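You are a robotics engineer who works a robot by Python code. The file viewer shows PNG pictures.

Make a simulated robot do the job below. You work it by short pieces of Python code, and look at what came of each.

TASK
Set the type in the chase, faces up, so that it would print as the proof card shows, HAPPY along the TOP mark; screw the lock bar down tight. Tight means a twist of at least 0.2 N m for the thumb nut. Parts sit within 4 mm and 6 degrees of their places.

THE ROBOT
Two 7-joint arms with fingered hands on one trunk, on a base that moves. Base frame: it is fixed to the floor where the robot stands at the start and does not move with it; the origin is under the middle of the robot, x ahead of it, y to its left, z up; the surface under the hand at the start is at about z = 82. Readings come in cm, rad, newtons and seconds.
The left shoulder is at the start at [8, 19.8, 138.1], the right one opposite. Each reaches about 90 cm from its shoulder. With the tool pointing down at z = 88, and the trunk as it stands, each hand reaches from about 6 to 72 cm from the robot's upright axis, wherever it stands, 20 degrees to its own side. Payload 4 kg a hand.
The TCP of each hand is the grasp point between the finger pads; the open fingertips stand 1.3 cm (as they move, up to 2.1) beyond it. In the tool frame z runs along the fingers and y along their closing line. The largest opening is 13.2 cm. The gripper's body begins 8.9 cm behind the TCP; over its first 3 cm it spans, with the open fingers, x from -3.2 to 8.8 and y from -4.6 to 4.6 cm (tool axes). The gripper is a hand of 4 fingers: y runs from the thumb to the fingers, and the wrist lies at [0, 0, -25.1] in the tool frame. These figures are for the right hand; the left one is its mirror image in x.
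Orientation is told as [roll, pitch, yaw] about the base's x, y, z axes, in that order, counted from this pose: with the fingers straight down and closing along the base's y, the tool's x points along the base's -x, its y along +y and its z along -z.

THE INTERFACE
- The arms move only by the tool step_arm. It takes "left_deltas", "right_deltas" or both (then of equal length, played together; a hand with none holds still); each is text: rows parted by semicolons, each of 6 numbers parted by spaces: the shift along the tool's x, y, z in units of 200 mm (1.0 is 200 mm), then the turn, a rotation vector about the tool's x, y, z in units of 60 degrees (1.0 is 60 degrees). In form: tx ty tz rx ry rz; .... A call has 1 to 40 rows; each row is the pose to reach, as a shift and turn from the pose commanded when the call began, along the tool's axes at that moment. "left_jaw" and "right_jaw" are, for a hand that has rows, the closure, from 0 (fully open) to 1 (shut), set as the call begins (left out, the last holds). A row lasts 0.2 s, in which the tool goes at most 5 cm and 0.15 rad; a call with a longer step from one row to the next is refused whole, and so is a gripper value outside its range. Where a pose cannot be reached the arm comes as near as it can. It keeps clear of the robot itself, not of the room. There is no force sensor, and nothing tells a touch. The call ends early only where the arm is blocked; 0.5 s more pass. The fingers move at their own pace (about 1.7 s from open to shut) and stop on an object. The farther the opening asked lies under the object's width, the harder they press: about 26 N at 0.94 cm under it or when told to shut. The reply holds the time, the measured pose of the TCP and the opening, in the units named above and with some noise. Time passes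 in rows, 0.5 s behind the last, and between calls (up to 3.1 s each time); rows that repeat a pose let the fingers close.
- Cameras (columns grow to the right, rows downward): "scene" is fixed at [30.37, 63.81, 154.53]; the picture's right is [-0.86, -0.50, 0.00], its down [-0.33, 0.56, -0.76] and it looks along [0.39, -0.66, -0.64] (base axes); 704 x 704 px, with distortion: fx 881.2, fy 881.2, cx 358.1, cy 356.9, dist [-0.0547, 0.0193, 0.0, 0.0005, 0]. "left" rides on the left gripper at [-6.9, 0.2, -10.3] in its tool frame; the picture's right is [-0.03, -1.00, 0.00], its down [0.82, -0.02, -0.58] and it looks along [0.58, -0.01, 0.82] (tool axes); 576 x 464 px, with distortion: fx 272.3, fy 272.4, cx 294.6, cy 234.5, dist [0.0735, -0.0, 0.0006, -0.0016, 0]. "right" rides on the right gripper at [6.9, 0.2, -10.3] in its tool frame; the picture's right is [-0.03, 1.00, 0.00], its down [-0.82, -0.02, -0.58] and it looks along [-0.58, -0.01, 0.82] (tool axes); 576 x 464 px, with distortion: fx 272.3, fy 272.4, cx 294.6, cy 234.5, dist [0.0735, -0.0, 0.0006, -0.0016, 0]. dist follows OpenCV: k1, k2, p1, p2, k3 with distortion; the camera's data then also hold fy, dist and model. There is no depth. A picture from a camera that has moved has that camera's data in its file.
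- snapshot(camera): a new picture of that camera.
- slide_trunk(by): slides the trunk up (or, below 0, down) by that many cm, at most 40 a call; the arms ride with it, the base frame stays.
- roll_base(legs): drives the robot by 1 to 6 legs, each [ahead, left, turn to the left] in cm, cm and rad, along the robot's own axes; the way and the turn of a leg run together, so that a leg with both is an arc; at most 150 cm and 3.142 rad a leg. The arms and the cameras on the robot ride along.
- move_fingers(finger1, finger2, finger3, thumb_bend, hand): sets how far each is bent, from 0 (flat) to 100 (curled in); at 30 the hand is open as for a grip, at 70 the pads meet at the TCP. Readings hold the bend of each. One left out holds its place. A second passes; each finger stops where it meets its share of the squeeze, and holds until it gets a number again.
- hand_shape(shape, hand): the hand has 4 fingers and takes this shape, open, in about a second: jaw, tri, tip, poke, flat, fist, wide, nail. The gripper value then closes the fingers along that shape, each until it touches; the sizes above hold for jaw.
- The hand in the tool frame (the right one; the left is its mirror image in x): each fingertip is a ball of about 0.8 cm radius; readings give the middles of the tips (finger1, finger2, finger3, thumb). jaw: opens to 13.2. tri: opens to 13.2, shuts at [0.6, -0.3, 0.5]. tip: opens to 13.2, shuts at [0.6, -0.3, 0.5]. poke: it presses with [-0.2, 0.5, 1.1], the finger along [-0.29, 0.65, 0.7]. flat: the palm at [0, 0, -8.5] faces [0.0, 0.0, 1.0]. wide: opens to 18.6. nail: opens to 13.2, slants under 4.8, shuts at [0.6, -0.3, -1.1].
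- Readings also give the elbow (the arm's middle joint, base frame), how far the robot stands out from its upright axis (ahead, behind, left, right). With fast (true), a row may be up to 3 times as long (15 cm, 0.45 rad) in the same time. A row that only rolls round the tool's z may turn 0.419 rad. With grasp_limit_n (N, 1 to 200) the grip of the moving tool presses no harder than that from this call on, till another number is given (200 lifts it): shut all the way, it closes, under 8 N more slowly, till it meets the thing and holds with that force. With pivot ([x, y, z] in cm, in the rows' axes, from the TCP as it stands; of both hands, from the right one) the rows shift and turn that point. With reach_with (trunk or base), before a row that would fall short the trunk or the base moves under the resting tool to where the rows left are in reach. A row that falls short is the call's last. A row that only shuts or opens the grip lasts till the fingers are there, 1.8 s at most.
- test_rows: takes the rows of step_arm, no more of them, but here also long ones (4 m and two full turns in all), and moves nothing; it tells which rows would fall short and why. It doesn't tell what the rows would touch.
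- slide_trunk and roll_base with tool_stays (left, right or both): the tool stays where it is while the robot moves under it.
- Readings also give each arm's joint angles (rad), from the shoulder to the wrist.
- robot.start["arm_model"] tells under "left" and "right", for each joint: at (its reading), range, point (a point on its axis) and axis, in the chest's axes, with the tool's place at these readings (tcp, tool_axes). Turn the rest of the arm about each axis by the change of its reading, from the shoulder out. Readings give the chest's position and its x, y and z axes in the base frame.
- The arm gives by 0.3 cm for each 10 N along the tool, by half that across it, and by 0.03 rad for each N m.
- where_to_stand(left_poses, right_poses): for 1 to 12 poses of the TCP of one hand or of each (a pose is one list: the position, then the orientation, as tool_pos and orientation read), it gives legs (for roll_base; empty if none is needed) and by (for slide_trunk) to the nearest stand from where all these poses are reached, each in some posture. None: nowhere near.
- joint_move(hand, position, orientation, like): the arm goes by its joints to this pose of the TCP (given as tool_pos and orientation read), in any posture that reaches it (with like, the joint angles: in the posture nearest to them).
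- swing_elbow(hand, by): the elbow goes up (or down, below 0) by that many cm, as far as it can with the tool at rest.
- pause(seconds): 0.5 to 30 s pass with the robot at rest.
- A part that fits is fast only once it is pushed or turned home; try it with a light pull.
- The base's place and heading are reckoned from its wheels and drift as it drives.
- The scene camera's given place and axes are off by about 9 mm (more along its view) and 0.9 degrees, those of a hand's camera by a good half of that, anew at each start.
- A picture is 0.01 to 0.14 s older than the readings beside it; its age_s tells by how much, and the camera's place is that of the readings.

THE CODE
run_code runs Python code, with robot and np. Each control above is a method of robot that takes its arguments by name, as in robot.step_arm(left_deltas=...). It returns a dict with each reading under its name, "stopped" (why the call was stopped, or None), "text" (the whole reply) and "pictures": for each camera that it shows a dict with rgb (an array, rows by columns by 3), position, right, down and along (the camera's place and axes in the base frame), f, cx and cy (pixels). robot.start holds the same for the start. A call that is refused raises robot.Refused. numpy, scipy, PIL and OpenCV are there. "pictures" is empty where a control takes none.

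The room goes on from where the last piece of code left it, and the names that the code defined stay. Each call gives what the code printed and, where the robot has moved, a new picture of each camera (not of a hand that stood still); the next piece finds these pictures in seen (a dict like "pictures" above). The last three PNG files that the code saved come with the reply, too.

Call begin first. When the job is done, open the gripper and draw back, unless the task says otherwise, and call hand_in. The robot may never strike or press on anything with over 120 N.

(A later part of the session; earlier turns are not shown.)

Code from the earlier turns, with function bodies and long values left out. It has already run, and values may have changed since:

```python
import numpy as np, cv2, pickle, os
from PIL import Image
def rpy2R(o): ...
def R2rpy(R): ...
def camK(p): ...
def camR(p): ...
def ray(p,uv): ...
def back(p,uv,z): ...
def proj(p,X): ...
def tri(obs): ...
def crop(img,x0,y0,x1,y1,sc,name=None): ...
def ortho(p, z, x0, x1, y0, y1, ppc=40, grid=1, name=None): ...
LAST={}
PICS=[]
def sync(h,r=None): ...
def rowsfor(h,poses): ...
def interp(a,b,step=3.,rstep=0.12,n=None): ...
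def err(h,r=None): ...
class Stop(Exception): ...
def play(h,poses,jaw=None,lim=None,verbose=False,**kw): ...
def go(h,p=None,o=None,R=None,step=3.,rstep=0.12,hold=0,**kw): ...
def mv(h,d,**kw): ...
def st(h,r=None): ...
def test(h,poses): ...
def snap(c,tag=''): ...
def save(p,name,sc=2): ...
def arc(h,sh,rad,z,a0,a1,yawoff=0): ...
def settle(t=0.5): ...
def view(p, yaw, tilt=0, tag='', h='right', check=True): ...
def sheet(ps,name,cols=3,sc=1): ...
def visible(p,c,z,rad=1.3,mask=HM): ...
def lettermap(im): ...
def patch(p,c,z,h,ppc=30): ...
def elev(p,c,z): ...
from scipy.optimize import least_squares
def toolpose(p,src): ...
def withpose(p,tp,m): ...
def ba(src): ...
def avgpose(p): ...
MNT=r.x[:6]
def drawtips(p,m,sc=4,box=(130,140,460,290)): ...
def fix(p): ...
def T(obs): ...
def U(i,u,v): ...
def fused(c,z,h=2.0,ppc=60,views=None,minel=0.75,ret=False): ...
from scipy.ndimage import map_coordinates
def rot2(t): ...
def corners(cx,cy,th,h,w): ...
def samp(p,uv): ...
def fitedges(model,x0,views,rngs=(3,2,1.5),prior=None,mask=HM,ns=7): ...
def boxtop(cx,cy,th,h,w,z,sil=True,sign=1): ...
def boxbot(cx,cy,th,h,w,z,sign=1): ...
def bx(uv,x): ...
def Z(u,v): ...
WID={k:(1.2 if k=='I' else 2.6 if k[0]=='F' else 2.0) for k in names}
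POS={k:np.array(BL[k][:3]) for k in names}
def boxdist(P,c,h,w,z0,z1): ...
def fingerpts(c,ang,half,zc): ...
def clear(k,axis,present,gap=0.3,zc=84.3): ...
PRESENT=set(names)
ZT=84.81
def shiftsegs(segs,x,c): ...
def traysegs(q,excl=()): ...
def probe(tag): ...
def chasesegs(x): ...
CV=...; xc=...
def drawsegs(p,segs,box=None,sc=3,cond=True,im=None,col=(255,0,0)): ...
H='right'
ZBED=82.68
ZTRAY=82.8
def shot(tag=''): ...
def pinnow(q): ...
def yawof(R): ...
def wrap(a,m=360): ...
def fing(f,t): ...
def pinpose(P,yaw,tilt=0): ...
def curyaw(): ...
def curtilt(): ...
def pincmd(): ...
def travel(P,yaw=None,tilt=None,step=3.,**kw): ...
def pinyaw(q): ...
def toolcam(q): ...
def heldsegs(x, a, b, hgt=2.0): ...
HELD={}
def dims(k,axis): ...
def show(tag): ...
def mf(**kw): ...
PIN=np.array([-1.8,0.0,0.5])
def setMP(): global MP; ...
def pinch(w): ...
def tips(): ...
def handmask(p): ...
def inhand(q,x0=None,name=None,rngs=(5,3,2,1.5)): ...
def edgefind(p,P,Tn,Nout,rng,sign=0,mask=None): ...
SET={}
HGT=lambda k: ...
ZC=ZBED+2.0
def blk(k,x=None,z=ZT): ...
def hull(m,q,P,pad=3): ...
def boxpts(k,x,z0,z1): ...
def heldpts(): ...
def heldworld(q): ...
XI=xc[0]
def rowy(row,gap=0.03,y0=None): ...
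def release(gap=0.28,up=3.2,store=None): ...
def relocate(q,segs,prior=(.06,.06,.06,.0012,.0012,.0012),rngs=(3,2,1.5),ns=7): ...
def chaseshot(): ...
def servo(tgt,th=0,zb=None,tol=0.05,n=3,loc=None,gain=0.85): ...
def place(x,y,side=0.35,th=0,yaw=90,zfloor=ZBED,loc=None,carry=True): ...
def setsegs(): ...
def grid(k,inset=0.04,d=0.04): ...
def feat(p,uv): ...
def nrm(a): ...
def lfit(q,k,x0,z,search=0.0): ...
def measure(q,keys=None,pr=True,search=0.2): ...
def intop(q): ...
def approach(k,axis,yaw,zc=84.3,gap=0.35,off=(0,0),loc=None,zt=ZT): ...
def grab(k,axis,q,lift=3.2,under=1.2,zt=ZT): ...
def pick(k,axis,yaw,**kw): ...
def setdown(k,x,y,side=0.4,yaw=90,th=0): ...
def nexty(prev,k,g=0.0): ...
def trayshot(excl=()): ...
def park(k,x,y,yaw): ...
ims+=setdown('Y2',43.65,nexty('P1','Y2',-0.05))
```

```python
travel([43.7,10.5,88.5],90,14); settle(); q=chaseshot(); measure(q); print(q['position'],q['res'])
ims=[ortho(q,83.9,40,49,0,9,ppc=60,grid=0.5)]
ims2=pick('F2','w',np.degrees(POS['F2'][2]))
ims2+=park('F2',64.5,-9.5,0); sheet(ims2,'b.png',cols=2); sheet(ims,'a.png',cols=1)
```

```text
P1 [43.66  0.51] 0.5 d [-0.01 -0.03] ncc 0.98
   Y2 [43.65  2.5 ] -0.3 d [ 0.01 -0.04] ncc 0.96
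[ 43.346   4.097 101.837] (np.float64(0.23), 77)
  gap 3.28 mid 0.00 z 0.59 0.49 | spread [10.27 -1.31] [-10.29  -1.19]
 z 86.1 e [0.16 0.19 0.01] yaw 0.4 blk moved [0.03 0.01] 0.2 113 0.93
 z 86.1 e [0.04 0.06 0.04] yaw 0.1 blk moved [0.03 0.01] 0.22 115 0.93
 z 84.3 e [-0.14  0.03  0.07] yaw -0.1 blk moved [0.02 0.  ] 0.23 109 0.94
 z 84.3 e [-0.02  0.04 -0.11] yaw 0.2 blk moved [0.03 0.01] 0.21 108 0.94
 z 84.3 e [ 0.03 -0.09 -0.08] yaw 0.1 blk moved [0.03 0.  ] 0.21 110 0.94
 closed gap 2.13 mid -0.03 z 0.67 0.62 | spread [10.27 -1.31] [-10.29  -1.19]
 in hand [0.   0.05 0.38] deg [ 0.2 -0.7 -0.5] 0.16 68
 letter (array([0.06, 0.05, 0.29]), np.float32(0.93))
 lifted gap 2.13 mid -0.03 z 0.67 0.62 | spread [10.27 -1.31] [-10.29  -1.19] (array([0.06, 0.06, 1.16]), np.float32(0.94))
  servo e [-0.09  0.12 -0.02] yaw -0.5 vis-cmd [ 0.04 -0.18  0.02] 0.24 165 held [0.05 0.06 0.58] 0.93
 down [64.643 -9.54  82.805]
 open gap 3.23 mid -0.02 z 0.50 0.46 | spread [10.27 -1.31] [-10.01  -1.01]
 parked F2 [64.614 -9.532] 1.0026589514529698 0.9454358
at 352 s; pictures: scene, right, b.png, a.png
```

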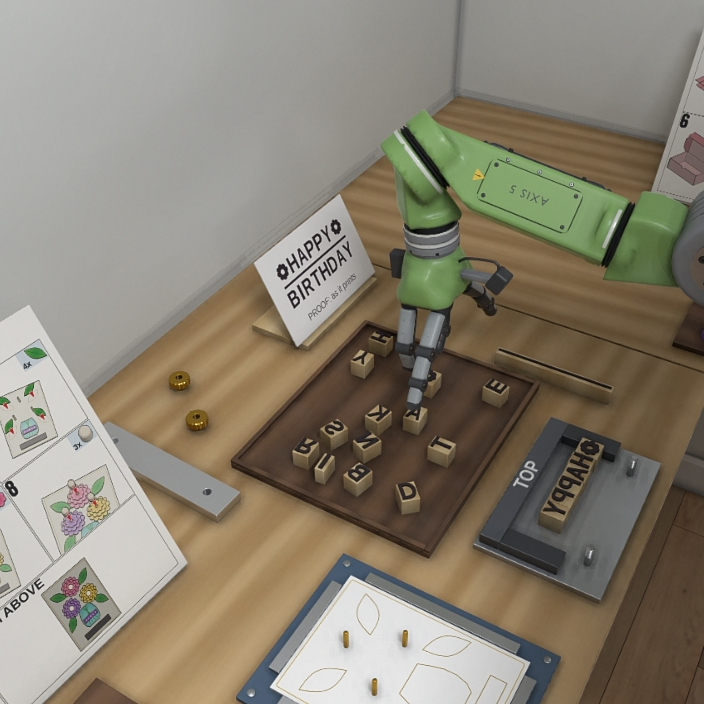

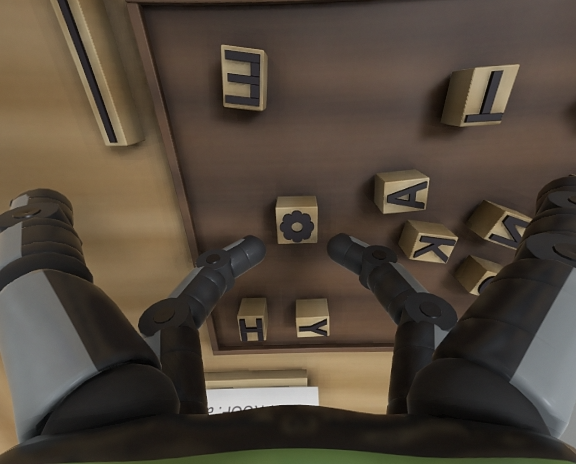

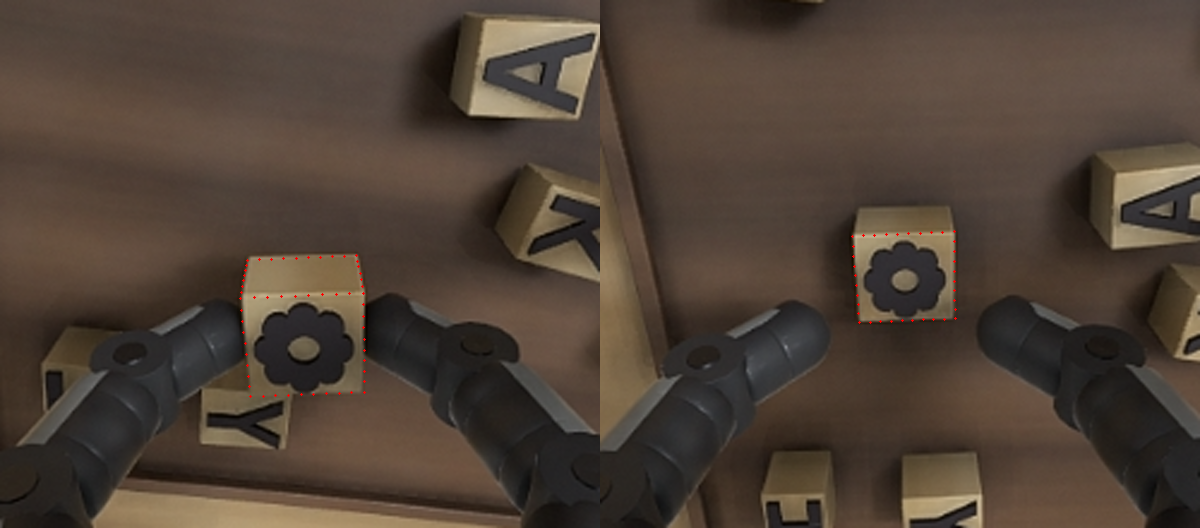

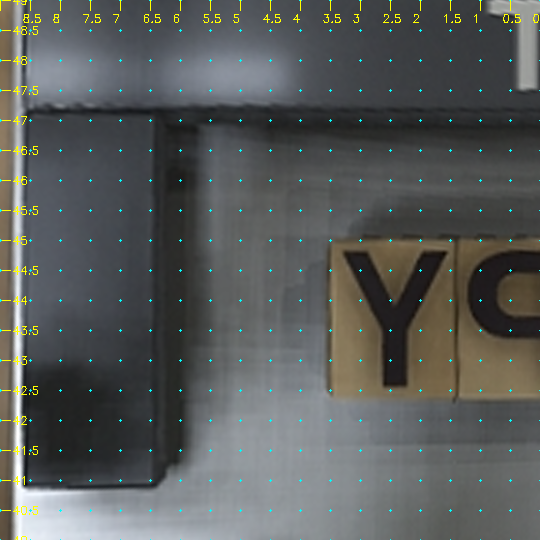

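```python
ims=pick('F2','h',np.degrees(POS['F2'][2])+90)
x,y=43.65,4.98; zoff=2.0-HELD['x'][2]
travel([*pincmd()[:2],88.5]); travel([x,y,88.5],90); travel([x,y,ZBED+2.5+zoff],step=1.5); settle()
q,e=servo([x,y],0,ZBED+2.4,tol=0.04,n=4); measure(q,['Y2','P1']); ims.append(cv2.resize(HELD['im'],None,fx=.8,fy=.8))
travel(pincmd()+[0,0,-.8],step=.2); settle()
q,e=servo([x,y],0,ZBED+1.6,tol=0.04,n=3); measure(q,['Y2','P1']); ims.append(cv2.resize(HELD['im'],None,fx=.8,fy=.8))
sheet(ims,'a.png',cols=3)
```

```text
gap 3.23 mid -0.02 z 0.50 0.46 | spread [10.27 -1.31] [-10.39  -1.41]
 z 86.1 e [-0.06  0.17  0.02] yaw 0.0 blk moved [ 0.   -0.01] 0.21 161 0.96
 z 86.1 e [ 0.    0.03 -0.04] yaw -0.1 blk moved [-0.   -0.01] 0.21 162 0.96
 z 84.3 e [-0.09 -0.06 -0.08] yaw -0.3 blk moved [ 0. -0.] 0.22 151 0.95
 z 84.3 e [-0.   -0.04  0.01] yaw -0.2 blk moved [ 0. -0.] 0.25 151 0.95
 closed gap 2.30 mid 0.08 z 0.62 0.60 | spread [10.27 -1.31] [-10.1   -0.97]
 in hand [-0.04  0.13  0.57] deg [-1.1  1.1 -0.4] 0.2 69
 letter (array([0.04, 0.11, 0.26]), np.float32(0.95))
 lifted gap 2.30 mid 0.08 z 0.62 0.60 | spread [10.27 -1.31] [-10.1   -0.97] (array([0.03, 0.12, 1.5 ]), np.float32(0.95))
  servo e [ 0.07  0.12 -0.13] yaw 0.5 vis-cmd [ 0.04 -0.19  0.03] 0.22 69 held [ 0.06  0.12 -0.47] 0.96
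  servo e [-0.01 -0.05 -0.1 ] yaw -0.0 vis-cmd [ 0.06 -0.13  0.11] 0.15 58 held [ 0.07  0.12 -0.39] 0.96
  servo e [-0.02 -0.06 -0.09] yaw -0.1 vis-cmd [ 0.08 -0.07  0.19] 0.2 64 held [ 0.07  0.12 -0.42] 0.96
  servo e [-0.01  0.01 -0.06] yaw -0.2 vis-cmd [ 0.09 -0.09  0.23] 0.13 60 held [ 0.06  0.12 -0.22] 0.96
   Y2 [43.62  2.53] 1.1 d [-0.03  0.03] ncc 0.82
   P1 [43.65  0.52] 0.1 d [-0.01  0.01] ncc 0.97
  servo e [ 0.04  0.01 -0.01] yaw -0.1 vis-cmd [ 0.03 -0.06  0.18] 0.21 77 held [ 0.04  0.11 -0.37] 0.95
  servo e [ 0.02  0.07 -0.01] yaw -0.1 vis-cmd [ 0.02 -0.14  0.18] 0.2 77 held [ 0.04  0.11 -0.41] 0.95
  servo e [ 0.05  0.09 -0.01] yaw -0.1 vis-cmd [-0.04 -0.22  0.19] 0.21 78 held [ 0.04  0.11 -0.41] 0.95
   Y2 [43.58  2.53] 0.3 d [-0.04  0.  ] ncc 0.91
   P1 [43.6   0.52] 0.7 d [-0.04  0.  ] ncc 0.97
at 373 s; pictures: scene, right, a.png
```

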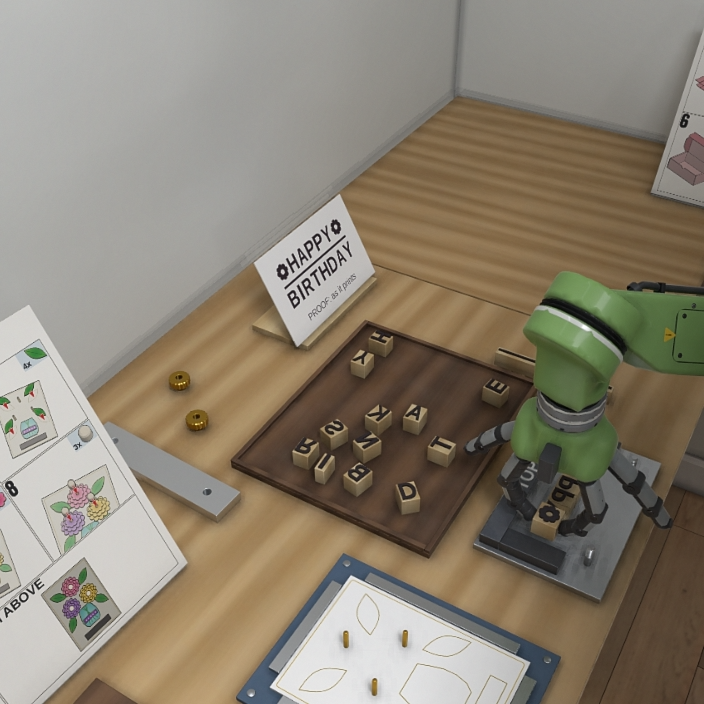

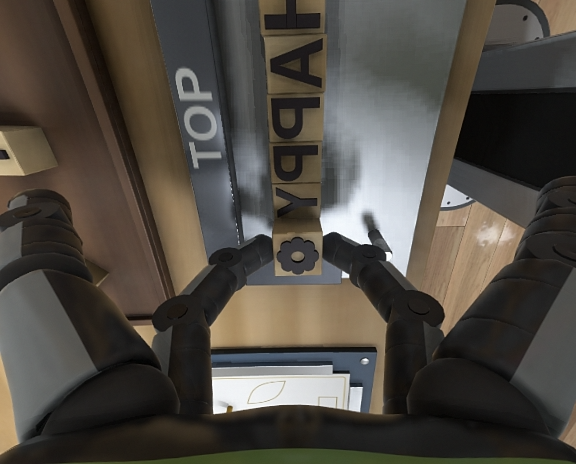

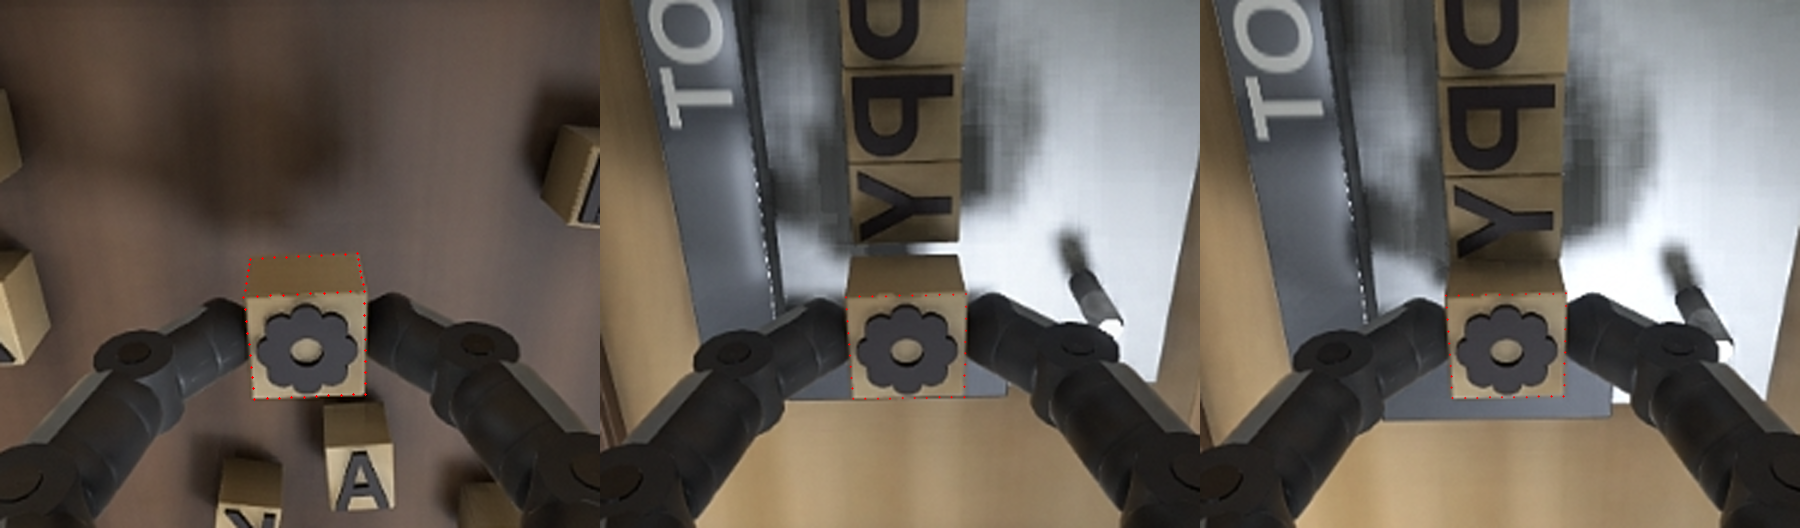

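```python
travel(pincmd()+[0,0,-.7],step=.15); settle()
q,e=servo([x,4.93],0,ZBED+.9,tol=0.06,n=2)
travel(pincmd()+[0,0,-.7],step=.15); settle()
q,e=servo([x,4.93],0,ZBED+.2,tol=0.06,n=2)
travel(pincmd()+[0,0,e[2]-.2],step=.1); settle()
q=chaseshot(); print(intop(q),heldworld(q)[0]); HELD['q']=q; im0=HELD['im']
release(gap=0.25); q=chaseshot(); measure(q)
sheet([im0,drawsegs(q,setsegs(),(170,110,420,330),3)],'a.png',cols=2)
```

```text
servo e [-0.07 -0.03  0.03] yaw -0.1 vis-cmd [ 0.09 -0.15  0.15] 0.21 88 held [ 0.04  0.11 -0.32] 0.95
  servo e [-0.02 -0.03  0.03] yaw -0.1 vis-cmd [ 0.1  -0.12  0.12] 0.2 92 held [ 0.04  0.11 -0.32] 0.95
  servo e [ 0.03 -0.1  -0.01] yaw -0.0 vis-cmd [ 0.05 -0.04  0.17] 0.23 88 held [ 0.04  0.11 -0.39] 0.95
  servo e [0.09 0.06 0.03] yaw -0.0 vis-cmd [-0.04 -0.12  0.13] 0.26 87 held [ 0.04  0.11 -0.36] 0.95
(array([ 0.07,  0.11, -0.62]), np.float32(0.95)) [43.605  4.907 82.634]
 open gap 3.22 mid -0.04 z 0.53 0.51 | spread [10.27 -1.31] [-10.39  -1.35]
   H1 [43.67 -5.49] 0.5 d [-0.01  0.  ] ncc 0.99
   A1 [43.55 -3.49] 0.3 d [-0.01 -0.  ] ncc 0.98
   P2 [43.62 -1.48] 1.6 d [-0. -0.] ncc 0.96
   P1 [43.66  0.53] -0.9 d [0.05 0.01] ncc 0.97
   Y2 [43.67  2.53] -0.1 d [ 0.09 -0.  ] ncc 0.97
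   F2 [43.6   4.86] 0.1 d [-0.   -0.04] ncc 0.96
at 382 s; pictures: scene, right, a.png
```

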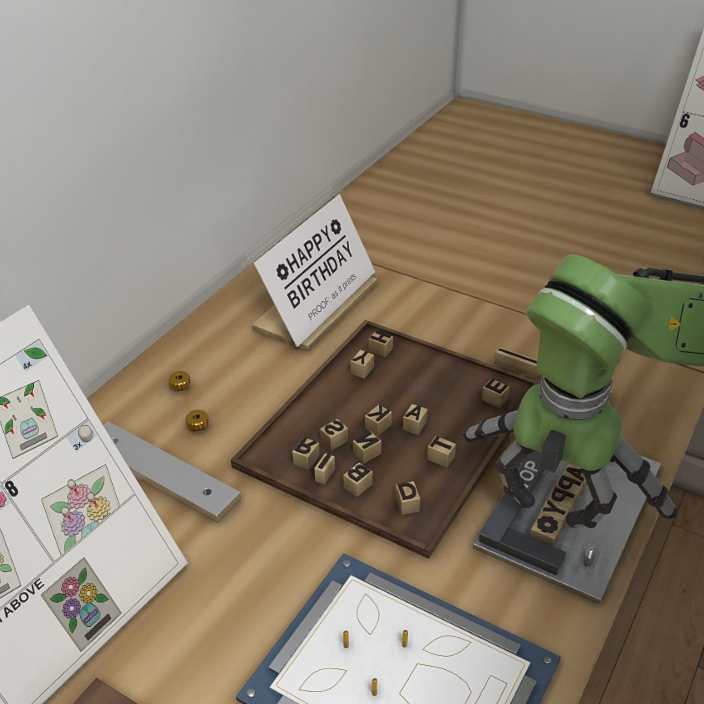

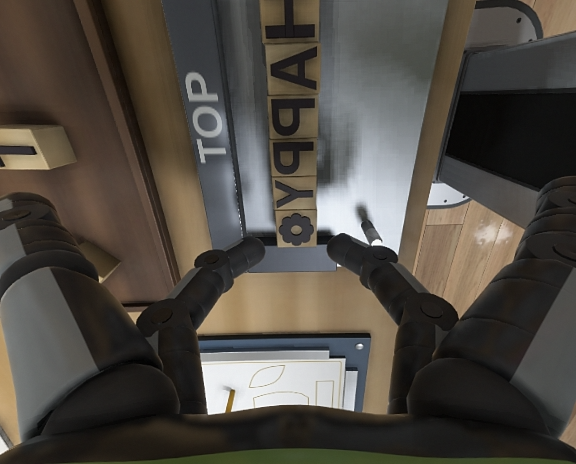

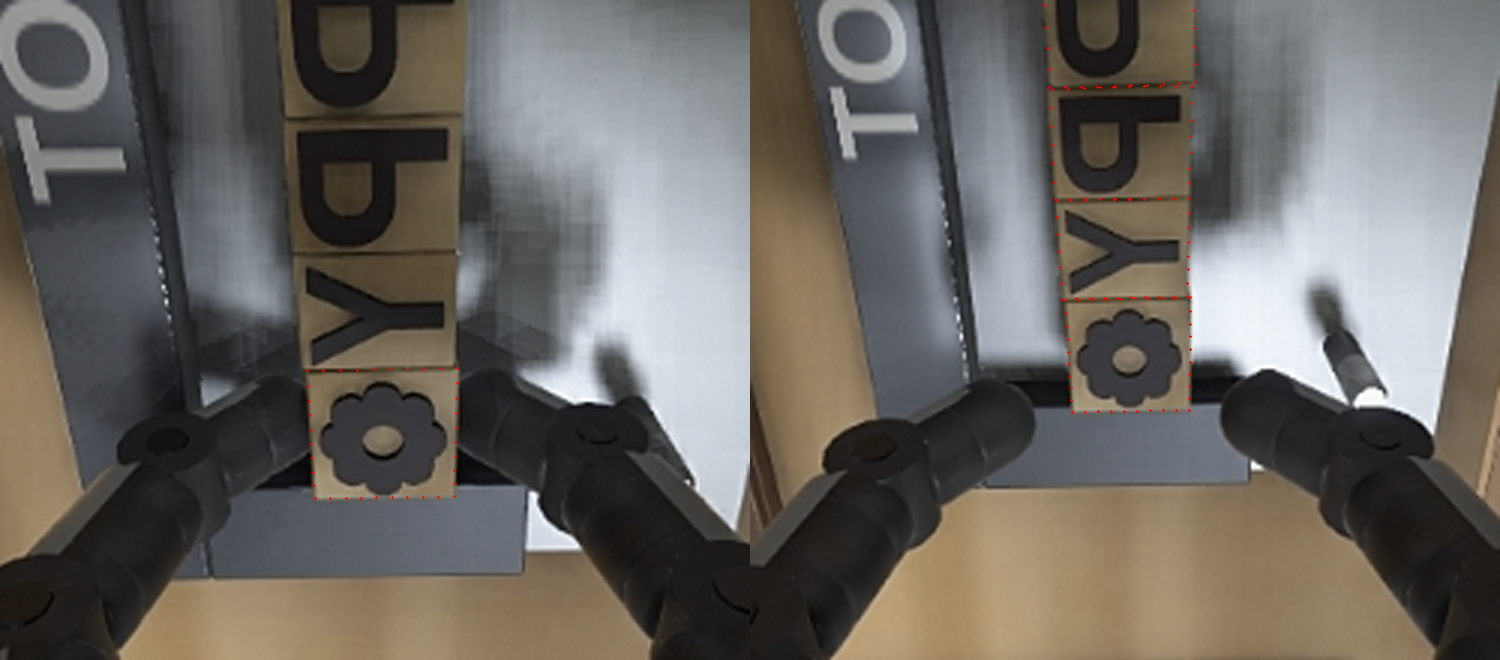

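```python
travel([45,0,94],90,0)
r=robot.hand_shape(shape='poke',hand=H); LAST['r']=r
for i in range(3): r=settle(1); print(r['right_fingertips'],r['right_bend'])
p=snap('scene'); crop(p['rgb'],470,280,700,560,4,'a.png')
```

```text
[[1.75, 1.11, -3.43], [-1.84, 1.12, -3.33], [-1.69, -1.08, -3.33], [-0.03, 0.05, 0.5]] [81.0, 80.0, 81.0, 31.0]
[[1.75, 1.11, -3.43], [-1.84, 1.12, -3.33], [-1.69, -1.08, -3.33], [-0.03, 0.05, 0.5]] [81.0, 80.0, 81.0, 31.0]
[[1.75, 1.11, -3.43], [-1.84, 1.12, -3.33], [-1.69, -1.08, -3.33], [-0.03, 0.05, 0.5]] [81.0, 80.0, 81.0, 31.0]
at 388 s; pictures: scene, right, a.png
```

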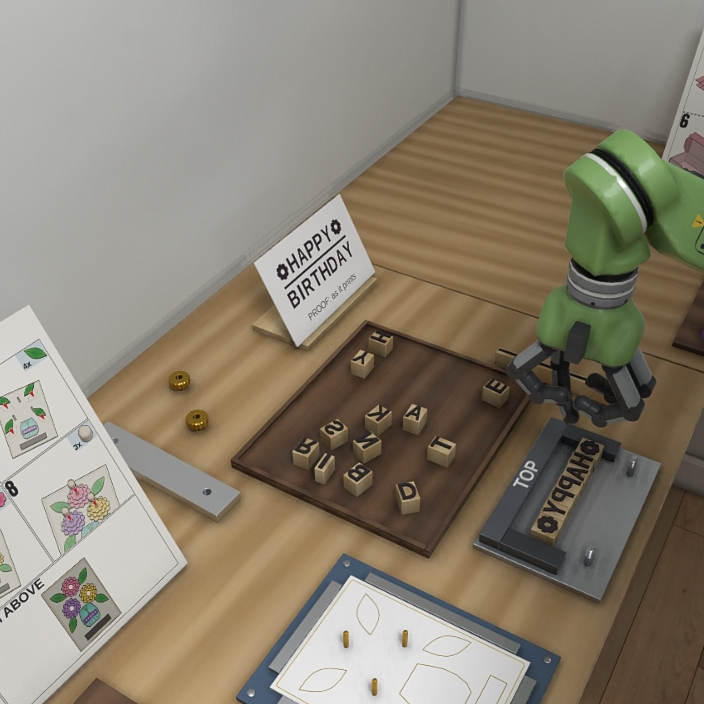

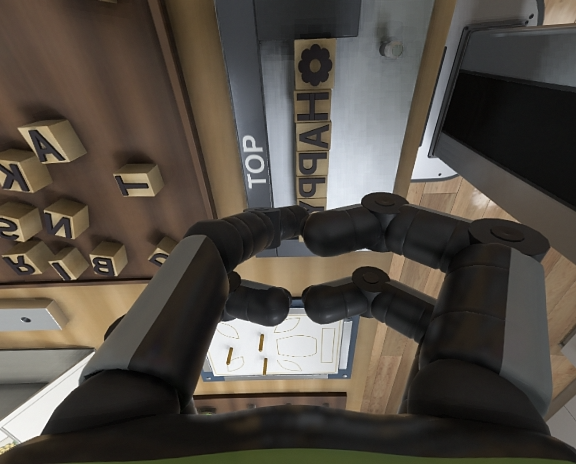

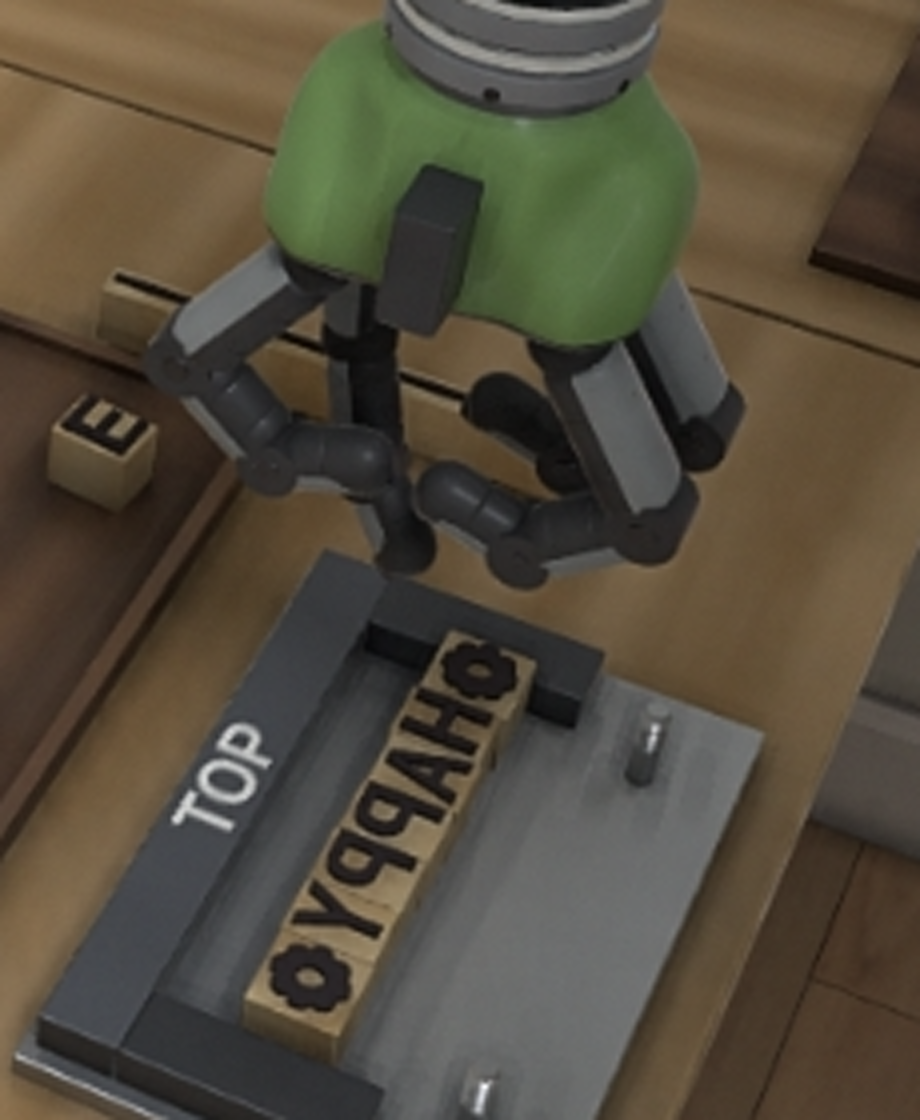

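```python
def fingers(f1,f2,f3,th,wait=6):
    LAST['r']=robot.move_fingers(finger1=f1,finger2=f2,finger3=f3,thumb_bend=th,hand=H)
    prev=None
    for i in range(wait):
        T_=np.array(settle(1)[H+'_fingertips'])
        if prev is not None and np.abs(T_-prev).max()<0.05: break
        prev=T_
    return T_
go(H,jaw=0.6,hold=5,lim=200)
print(fingers(0,54,54,0)); T_=fingers(0,54,84,0); print(T_)
mv(H,[0,0,0],lim=10)
def pushpose(ball,yaw,tilt,tip):
    # pinch-point that puts the given fingertip at 'ball'
    R=pinpose([0,0,0],yaw,tilt)[1]; return np.array(ball,float)-R@(np.array(tip)-PIN)
TIPP=np.array([-1.8,3.43,0.5])
travel(pushpose([41.2,-1.48,88],90,12,TIPP),90,12); travel(pushpose([41.2,-1.48,86],90,12,TIPP)); settle()
q=chaseshot(); measure(q); print(q['tool'][0]+q['tool'][1]@TIPP,q['res'])
Image.fromarray(drawtips(PICS[-1],MNT,3,(150,120,450,330))).save('a.png')
```

```text
[[ 1.84 10.43 -1.25]
 [-1.77  3.35  0.49]
 [-1.81 -3.44  0.48]
 [ 1.74 -9.9  -1.04]]
[[  1.84  10.43  -1.25]
 [ -1.77   3.35   0.49]
 [ -1.83   1.29  -1.57]
 [  1.83 -10.29  -1.28]]
   F1 [43.53 -7.74] -0.1 d [-0.02  0.05] ncc 0.96
   H1 [43.67 -5.43] 0.4 d [0.   0.06] ncc 0.98
   A1 [43.57 -3.43] 0.3 d [0.01 0.06] ncc 0.95
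   P2 [43.62 -1.42] -0.0 d [-0.01  0.06] ncc 0.97
   Y2 [43.64  2.61] 0.1 d [-0.03  0.08] ncc 0.84
   F2 [43.59  4.93] -0.1 d [-0.01  0.07] ncc 0.91
[41.15  -1.606 86.002] (np.float64(0.2), 118)
at 407 s; pictures: scene, right, a.png
```

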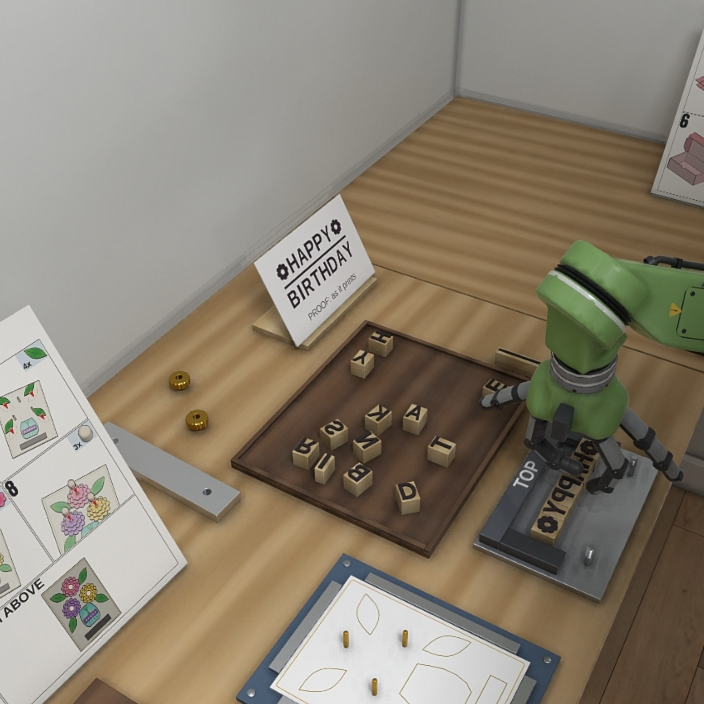

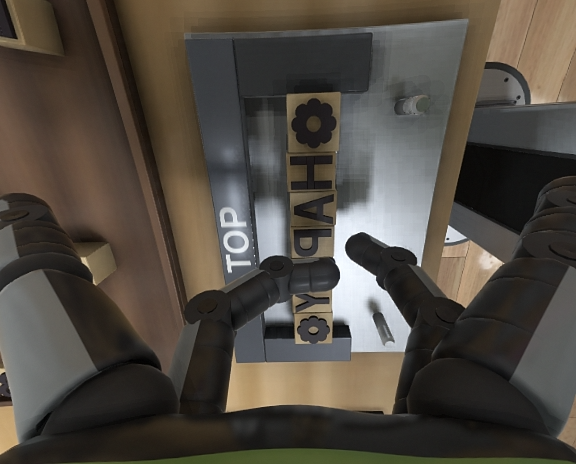

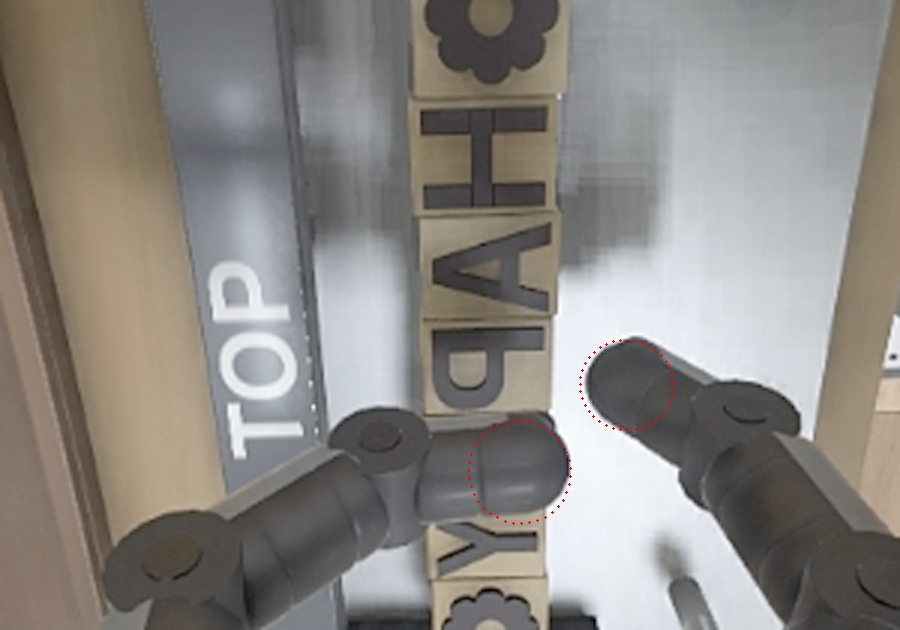

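```python
travel(pincmd()+[0,0,3])
mv(H,[0,0,0],lim=200)
print(fingers(0,54,100,0)); print(LAST['r']['right_bend'])
q=shot(); Image.fromarray(drawtips(PICS[-1],MNT,3,(150,150,450,360))).save('a.png')
```

```text
[[  1.84  10.43  -1.25]
 [ -1.77   3.35   0.49]
 [ -1.82   2.23  -4.39]
 [  1.8  -10.36  -1.27]]
[0.0, 54.0, 100.0, 15.0]
at 412 s; pictures: scene, right, a.png
```

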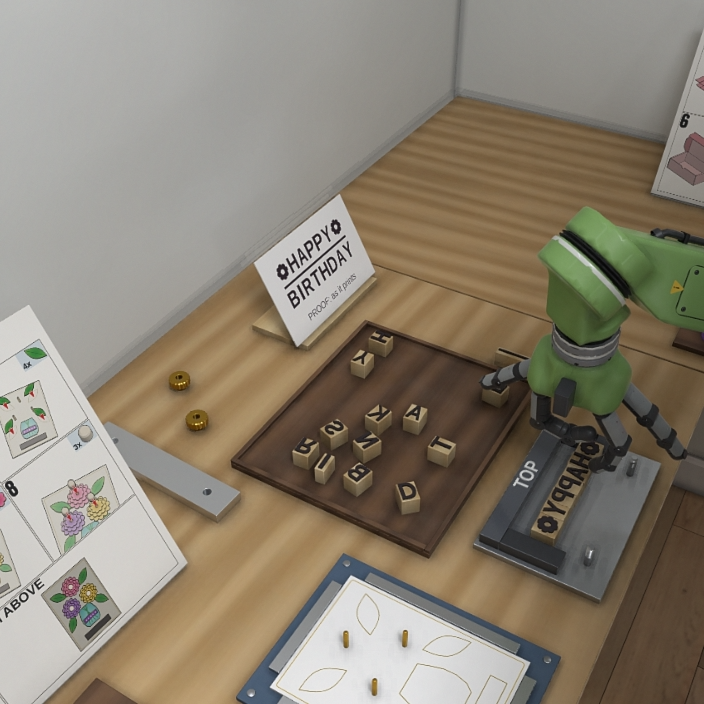

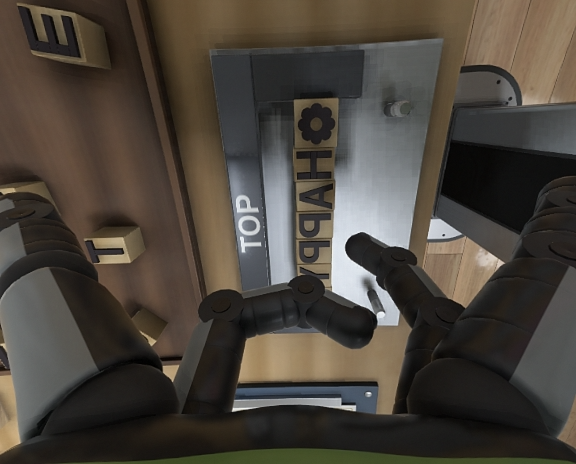

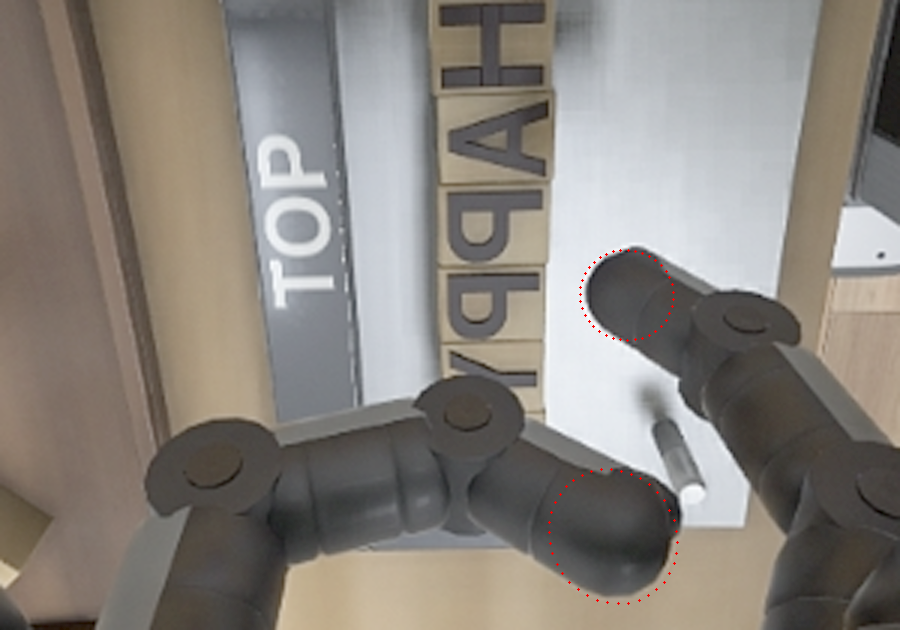

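```python
mv(H,[0,0,0],lim=10)
_hm=handmask
def handmask(p):
    t=p['tips']
    if t[2][2]<-3 or t[1][2]<-3:
        j=2 if t[2][2]<-3 else 1
        p2=dict(p); p2['tips']=np.array([t[i] for i in range(4) if i!=j]); m=_hm(p2); m[268:,190:400]=1; return m
    return _hm(p)
def ball(q,tip=None): return q['tool'][0]+q['tool'][1]@(TIPP if tip is None else tip)
def meas1(q,k,guess,search=0.3):
    x,c=lfit(q,k,guess,ZC,search)
    if c>0.7: SET[k]=x
    return x,c
def push(k,dest,d=(1,0),yaw=90,tilt=12,h=1.15,lat=0,over=0.05,zh=86.0,back=0.35):
    # push block k along d until its centre is at dest (coordinate along d)
    d=np.array(d,float); n=np.array([-d[1],d[0]]); half=(HGT(k)-.02)/2 if d[0] else WID[k]/2
    c=SET[k][:2]; s0=c-d*(half+0.8+0.3)+n*lat
    if pincmd()[2]<zh-.1: travel([*pincmd()[:2],zh])
    travel(pushpose([*s0,zh],yaw,tilt,TIPP),yaw,tilt,step=2); settle()
    for z in (zh,ZBED+h):
        if z!=zh: travel(pincmd()+[0,0,z-zh],step=.5); settle()
        q=chaseshot()
        if z==zh: meas1(q,k,SET[k],0.2); c=SET[k][:2]; s0=c-d*(half+0.8+0.3)+n*lat
        e=np.r_[s0,z]-ball(q); 
        if np.abs(e).max()>0.6: print(e); raise Stop()
        travel(pincmd()+e*.9)
    c0=SET[k].copy(); dist=dest-c@d
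    travel(pincmd()+np.r_[d*(0.3+dist-0.25),0],step=.2); settle()
    SET[k]=c0+np.r_[d*(dist-.25),0]
    for it in range(4):
        q=chaseshot(); x,cc=meas1(q,k,SET[k]); b=ball(q); rem=dest-x[:2]@d; brem=(dest-half-0.8)-b[:2]@d
        print('  push',k,np.round(x[:2],2),round(np.degrees(x[2]),1),'ncc',round(cc,2),'rem',round(rem,2),'ball rem',round(brem,2),'lat',round((b[:2]-x[:2])@n,2),'z',round(b[2]-ZBED,2))
        if cc<0.7 or abs(wrap(np.degrees(x[2])))>12: raise Stop()
        if brem<-over+0.03 or it==3: break
        travel(pincmd()+np.r_[d*(brem+over),0],step=.1); settle()
    im=drawsegs(q,blk(k,SET[k],ZC),(170,110,420,330),2.4)
    travel(pincmd()-np.r_[d*back,0],step=.3); travel([*pincmd()[:2],zh],step=.8)
    return im
X1=XI-1.25
ims=[push('P2',X1)]; settle(); q=chaseshot(); measure(q); ims.append(drawsegs(q,setsegs(),(170,110,420,330),2.4)); sheet(ims,'a.png',cols=2)
```

```text
push P2 [45.81 -1.43] 0.3 ncc 0.97 rem 0.07 ball rem 0.25 lat -0.09 z 1.05
  push P2 [45.78 -1.41] 0.1 ncc 0.98 rem 0.11 ball rem 0.09 lat -0.09 z 1.02
  push P2 [45.78 -1.41] 0.1 ncc 0 rem 0.11 ball rem 0.05 lat -0.13 z 0.87
Traceback (most recent call last):
  File "code50", line 41, in <module>
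    ims=[push('P2',X1)]; settle(); q=chaseshot(); measure(q); ims.append(drawsegs(q,setsegs(),(170,110,420,330),2.4)); sheet(ims,'a.png',cols=2)
         ~~~~^^^^^^^^^
  File "code50", line 34, in push
    if cc<0.7 or abs(wrap(np.degrees(x[2])))>12: raise Stop()
                                                 ^^^^^^^^^^^^
Stop
at 423 s; pictures: scene, right
```

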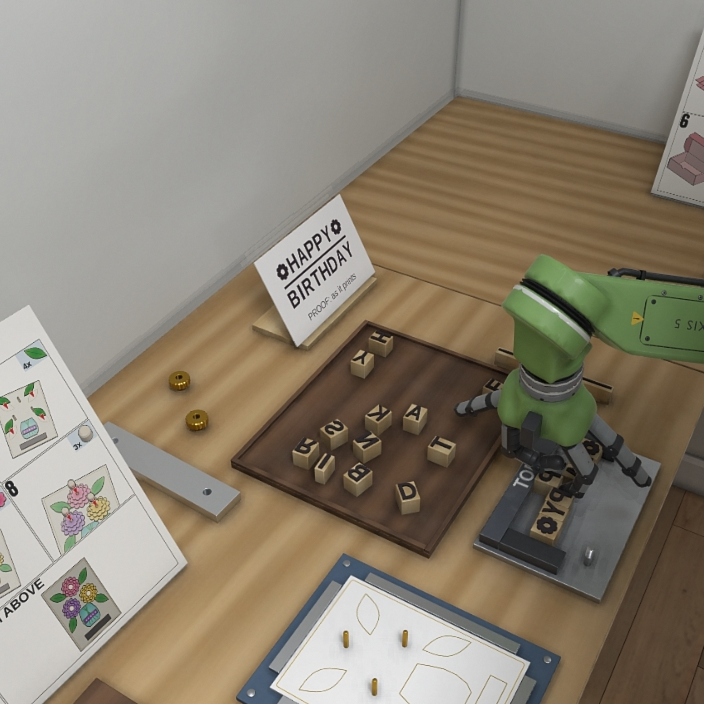

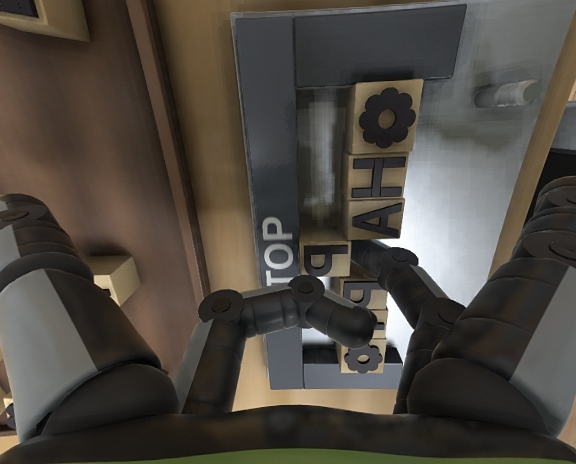

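```python
travel(pincmd()-[0.3,0,0],step=.15); travel([*pincmd()[:2],87.5],step=.6); travel(pincmd()+[-1,3,1]); settle()
def handmask(p):
    t=p['tips']
    if t[2][2]<-3 or t[1][2]<-3:
        j=2 if t[2][2]<-3 else 1
        p2=dict(p); p2['tips']=np.array([t[i] for i in range(4) if i!=j]); m=_hm(p2); m[274:,190:400]=1; return m
    return _hm(p)
q=chaseshot(); measure(q); Image.fromarray(drawsegs(q,setsegs(),(170,20,420,330),3)).save('a.png')
```

```text
F1 [43.46 -7.57] -0.6 d [-0.07  0.17] ncc 0.97
   H1 [43.61 -5.3 ] -0.4 d [-0.06  0.14] ncc 0.99
   A1 [43.51 -3.3 ] -0.4 d [-0.06  0.13] ncc 0.99
   P2 [45.85 -1.29] 0.5 d [0.07 0.12] ncc 0.99
   P1 [43.81  0.89] -1.5 d [0.16 0.36] ncc 0.97
   Y2 [43.69  2.92] -0.4 d [0.05 0.31] ncc 0.98
   F2 [43.64  5.31] -1.8 d [0.05 0.38] ncc 0.96
at 428 s; pictures: scene, right, a.png
```

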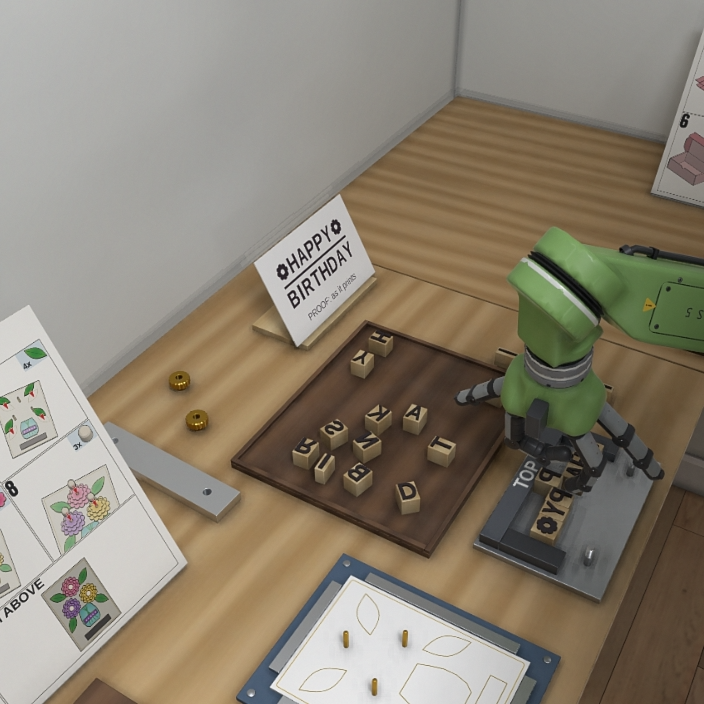

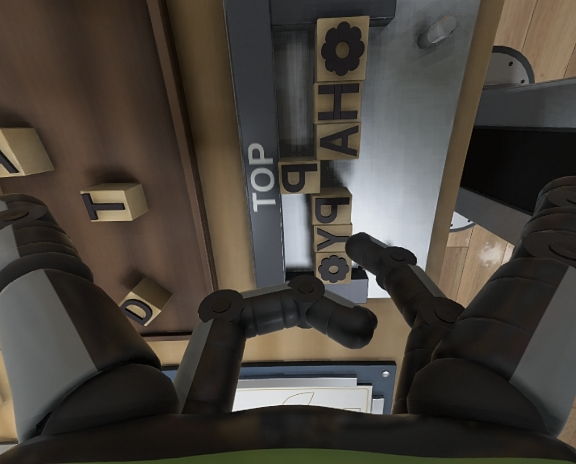

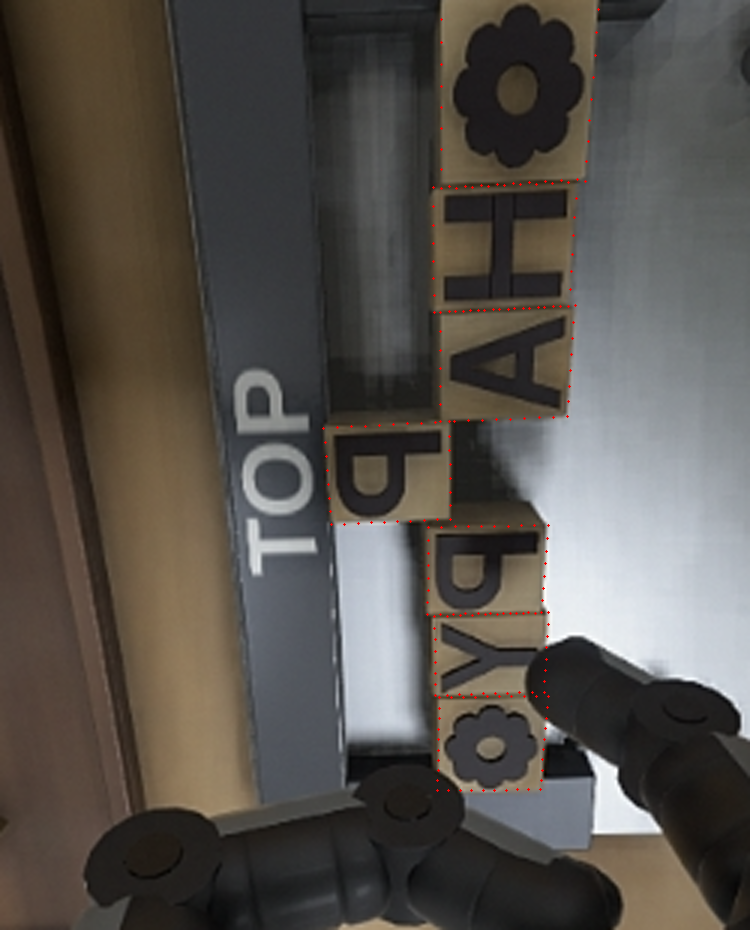

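```python
gx,gy=np.meshgrid(np.arange(47.35,49.15,.04),np.arange(-4.2,1.5,.04),indexing='ij'); GT=np.c_[gx.ravel(),gy.ravel()]
def gray(p,uv):
    if 'g' not in p: p['g']=cv2.GaussianBlur(p['rgb'].astype(np.float32).mean(-1),(0,0),0.6)
    return map_coordinates(p['g'],[uv[:,1],uv[:,0]],order=1,mode='nearest')
tv=[p for p in CV if visible(p,(48.2,-2.7),84,1.1) and visible(p,(48.2,0),84,1.1) and elev(p,(48.2,-1.3),84)[0]>.7]
best=None
for z in np.arange(83.7,84.21,.05):
    A=np.array([nrm(gray(p,proj(p,np.c_[GT,np.full(len(GT),z)]))) for p in tv]); sc_=np.linalg.norm(A.mean(0))
    if best is None or sc_>best[0]: best=(sc_,z,nrm(A.mean(0)))
print(len(tv),best[:2]); ZTOP,TOPT=best[1],best[2]
def topfit(q,mask):
    P=np.c_[GT,np.full(len(GT),ZTOP)]; uv=proj(q,P); ok=(uv[:,0]>1)&(uv[:,0]<574)&(uv[:,1]>1)&(uv[:,1]<462)
    ok&=mask[np.clip(uv[:,1].astype(int),0,463),np.clip(uv[:,0].astype(int),0,575)]==0
    if ok.mean()<0.45: return np.zeros(2),0
    Tn=nrm(TOPT[ok]); f=lambda d:nrm(gray(q,proj(q,P[ok]+np.r_[d,0])))-Tn
    r=least_squares(f,np.zeros(2),jac=lambda x:np.array([(f(x+d)-f(x-d))/.04 for d in np.eye(2)*.02]).T)
    return r.x,1-(r.fun**2).sum()/2
def chaseshot():
    q=shot(); m0=q['mask']; m=m0.copy()
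    if HELD.get('k'): hull(m,toolcam(q),heldpts()); m0=m.copy()
    for k,x in SET.items(): hull(m,q,boxpts(k,x,ZBED,ZC+.1),5)
    q['mask']=m; q=relocate(q,chasesegs(xc)+traysegs(q),rngs=(4,3,2,1.5),ns=13)
    d,c=topfit(q,m0)
    if c>0.8 and np.abs(d).max()<0.35:
        tp_=(q['tool'][0]-np.r_[d[0]*.5,d[1]*.85,0],q['tool'][1]); q=withpose(q,tp_,MNT); q['tool']=tp_
    q['top']=(np.round(d,2),round(float(c),2)); q['mask']=m0; return q
q=chaseshot(); print(q['top']); measure(q)
BR=0.88
def push(k,dest,d=(1,0),yaw=90,tilt=12,h=1.2,lat=0,over=0.03,zh=86.0,back=0.35):
    d=np.array(d,float); n=np.array([-d[1],d[0]]); half=(HGT(k)-.02)/2 if d[0] else WID[k]/2
    c=SET[k][:2]; s0=c-d*(half+BR+0.3)+n*lat
    if pincmd()[2]<zh-.1: travel([*pincmd()[:2],zh])
    travel(pushpose([*s0,zh],yaw,tilt,TIPP),yaw,tilt,step=2); settle()
    for z in (zh,ZBED+h):
        if z!=zh: travel(pincmd()+[0,0,z-zh],step=.5); settle()
        q=chaseshot()
        if z==zh: meas1(q,k,SET[k],0.2); c=SET[k][:2]; s0=c-d*(half+BR+0.3)+n*lat
        e=np.r_[s0,z]-ball(q); 
        if np.abs(e).max()>0.6: print(e); raise Stop()
        travel(pincmd()+e*.9)
    c0=SET[k].copy(); dist=dest-c@d
    travel(pincmd()+np.r_[d*(0.3+dist-0.2),0],step=.2); settle()
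    SET[k]=c0+np.r_[d*(dist-.2),0]
    for it in range(3):
        q=chaseshot(); x,cc=meas1(q,k,SET[k]); b=ball(q); rem=dest-x[:2]@d; brem=(dest-half-BR)-b[:2]@d
        print('  push',k,np.round(x[:2],2),round(np.degrees(x[2]),1),'ncc',round(cc,2),'rem',round(rem,2),'ball rem',round(brem,2),'lat',round((b[:2]-x[:2])@n,2),'z',round(b[2]-ZBED,2))
        if cc>0.7 and abs(wrap(np.degrees(x[2])))>12: raise Stop()
        if brem<0.02 or (cc>0.7 and rem<0.04) or it==2: break
        travel(pincmd()+np.r_[d*(brem+over),0],step=.1); settle()
    im=drawsegs(q,blk(k,SET[k],ZC),(170,110,420,330),2.4)
    travel(pincmd()-np.r_[d*back,0],step=.3); travel([*pincmd()[:2],zh],step=.8)
    return im
X1=45.83
ims=[push('A1',X1,lat=0.05,tilt=8),push('H1',X1,lat=0.05,tilt=8),push('F1',X1,lat=0.05,tilt=8)]; sheet(ims,'a.png',cols=3)
```

```text
10 (np.float32(0.9174836), np.float64(84.04999999999998))
(array([0.01, 0.13]), 0.9)
   F1 [43.46 -7.68] -0.5 d [-0.   -0.11] ncc 0.97
   H1 [43.61 -5.41] -0.4 d [-0.   -0.11] ncc 0.99
   A1 [43.51 -3.41] -0.4 d [-0.   -0.11] ncc 0.99
   P2 [45.84 -1.4 ] 0.5 d [-0.   -0.11] ncc 0.99
   P1 [43.81  0.78] -1.5 d [-0.   -0.11] ncc 0.97
   Y2 [43.68  2.82] -0.8 d [-0.   -0.11] ncc 0.98
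   F2 [43.63  5.17] 0.6 d [-0.01 -0.13] ncc 0.96
  push A1 [45.66 -3.27] -0.7 ncc 0.94 rem 0.17 ball rem 0.16 lat -0.11 z 1.22
  push A1 [45.79 -3.32] -0.1 ncc 0.95 rem 0.04 ball rem -0.03 lat -0.05 z 1.17
  push H1 [45.55 -5.4 ] -0.1 ncc 0.94 rem 0.28 ball rem 0.2 lat -0.15 z 1.21
  push H1 [45.72 -5.38] -0.2 ncc 0.94 rem 0.11 ball rem 0.01 lat -0.1 z 1.16
  push F1 [45.47 -7.65] -1.2 ncc 0.96 rem 0.36 ball rem 0.24 lat 0.02 z 1.21
  push F1 [45.77 -7.66] -0.4 ncc 0.96 rem 0.06 ball rem -0.07 lat 0.05 z 1.16
at 460 s; pictures: scene, right, a.png
```

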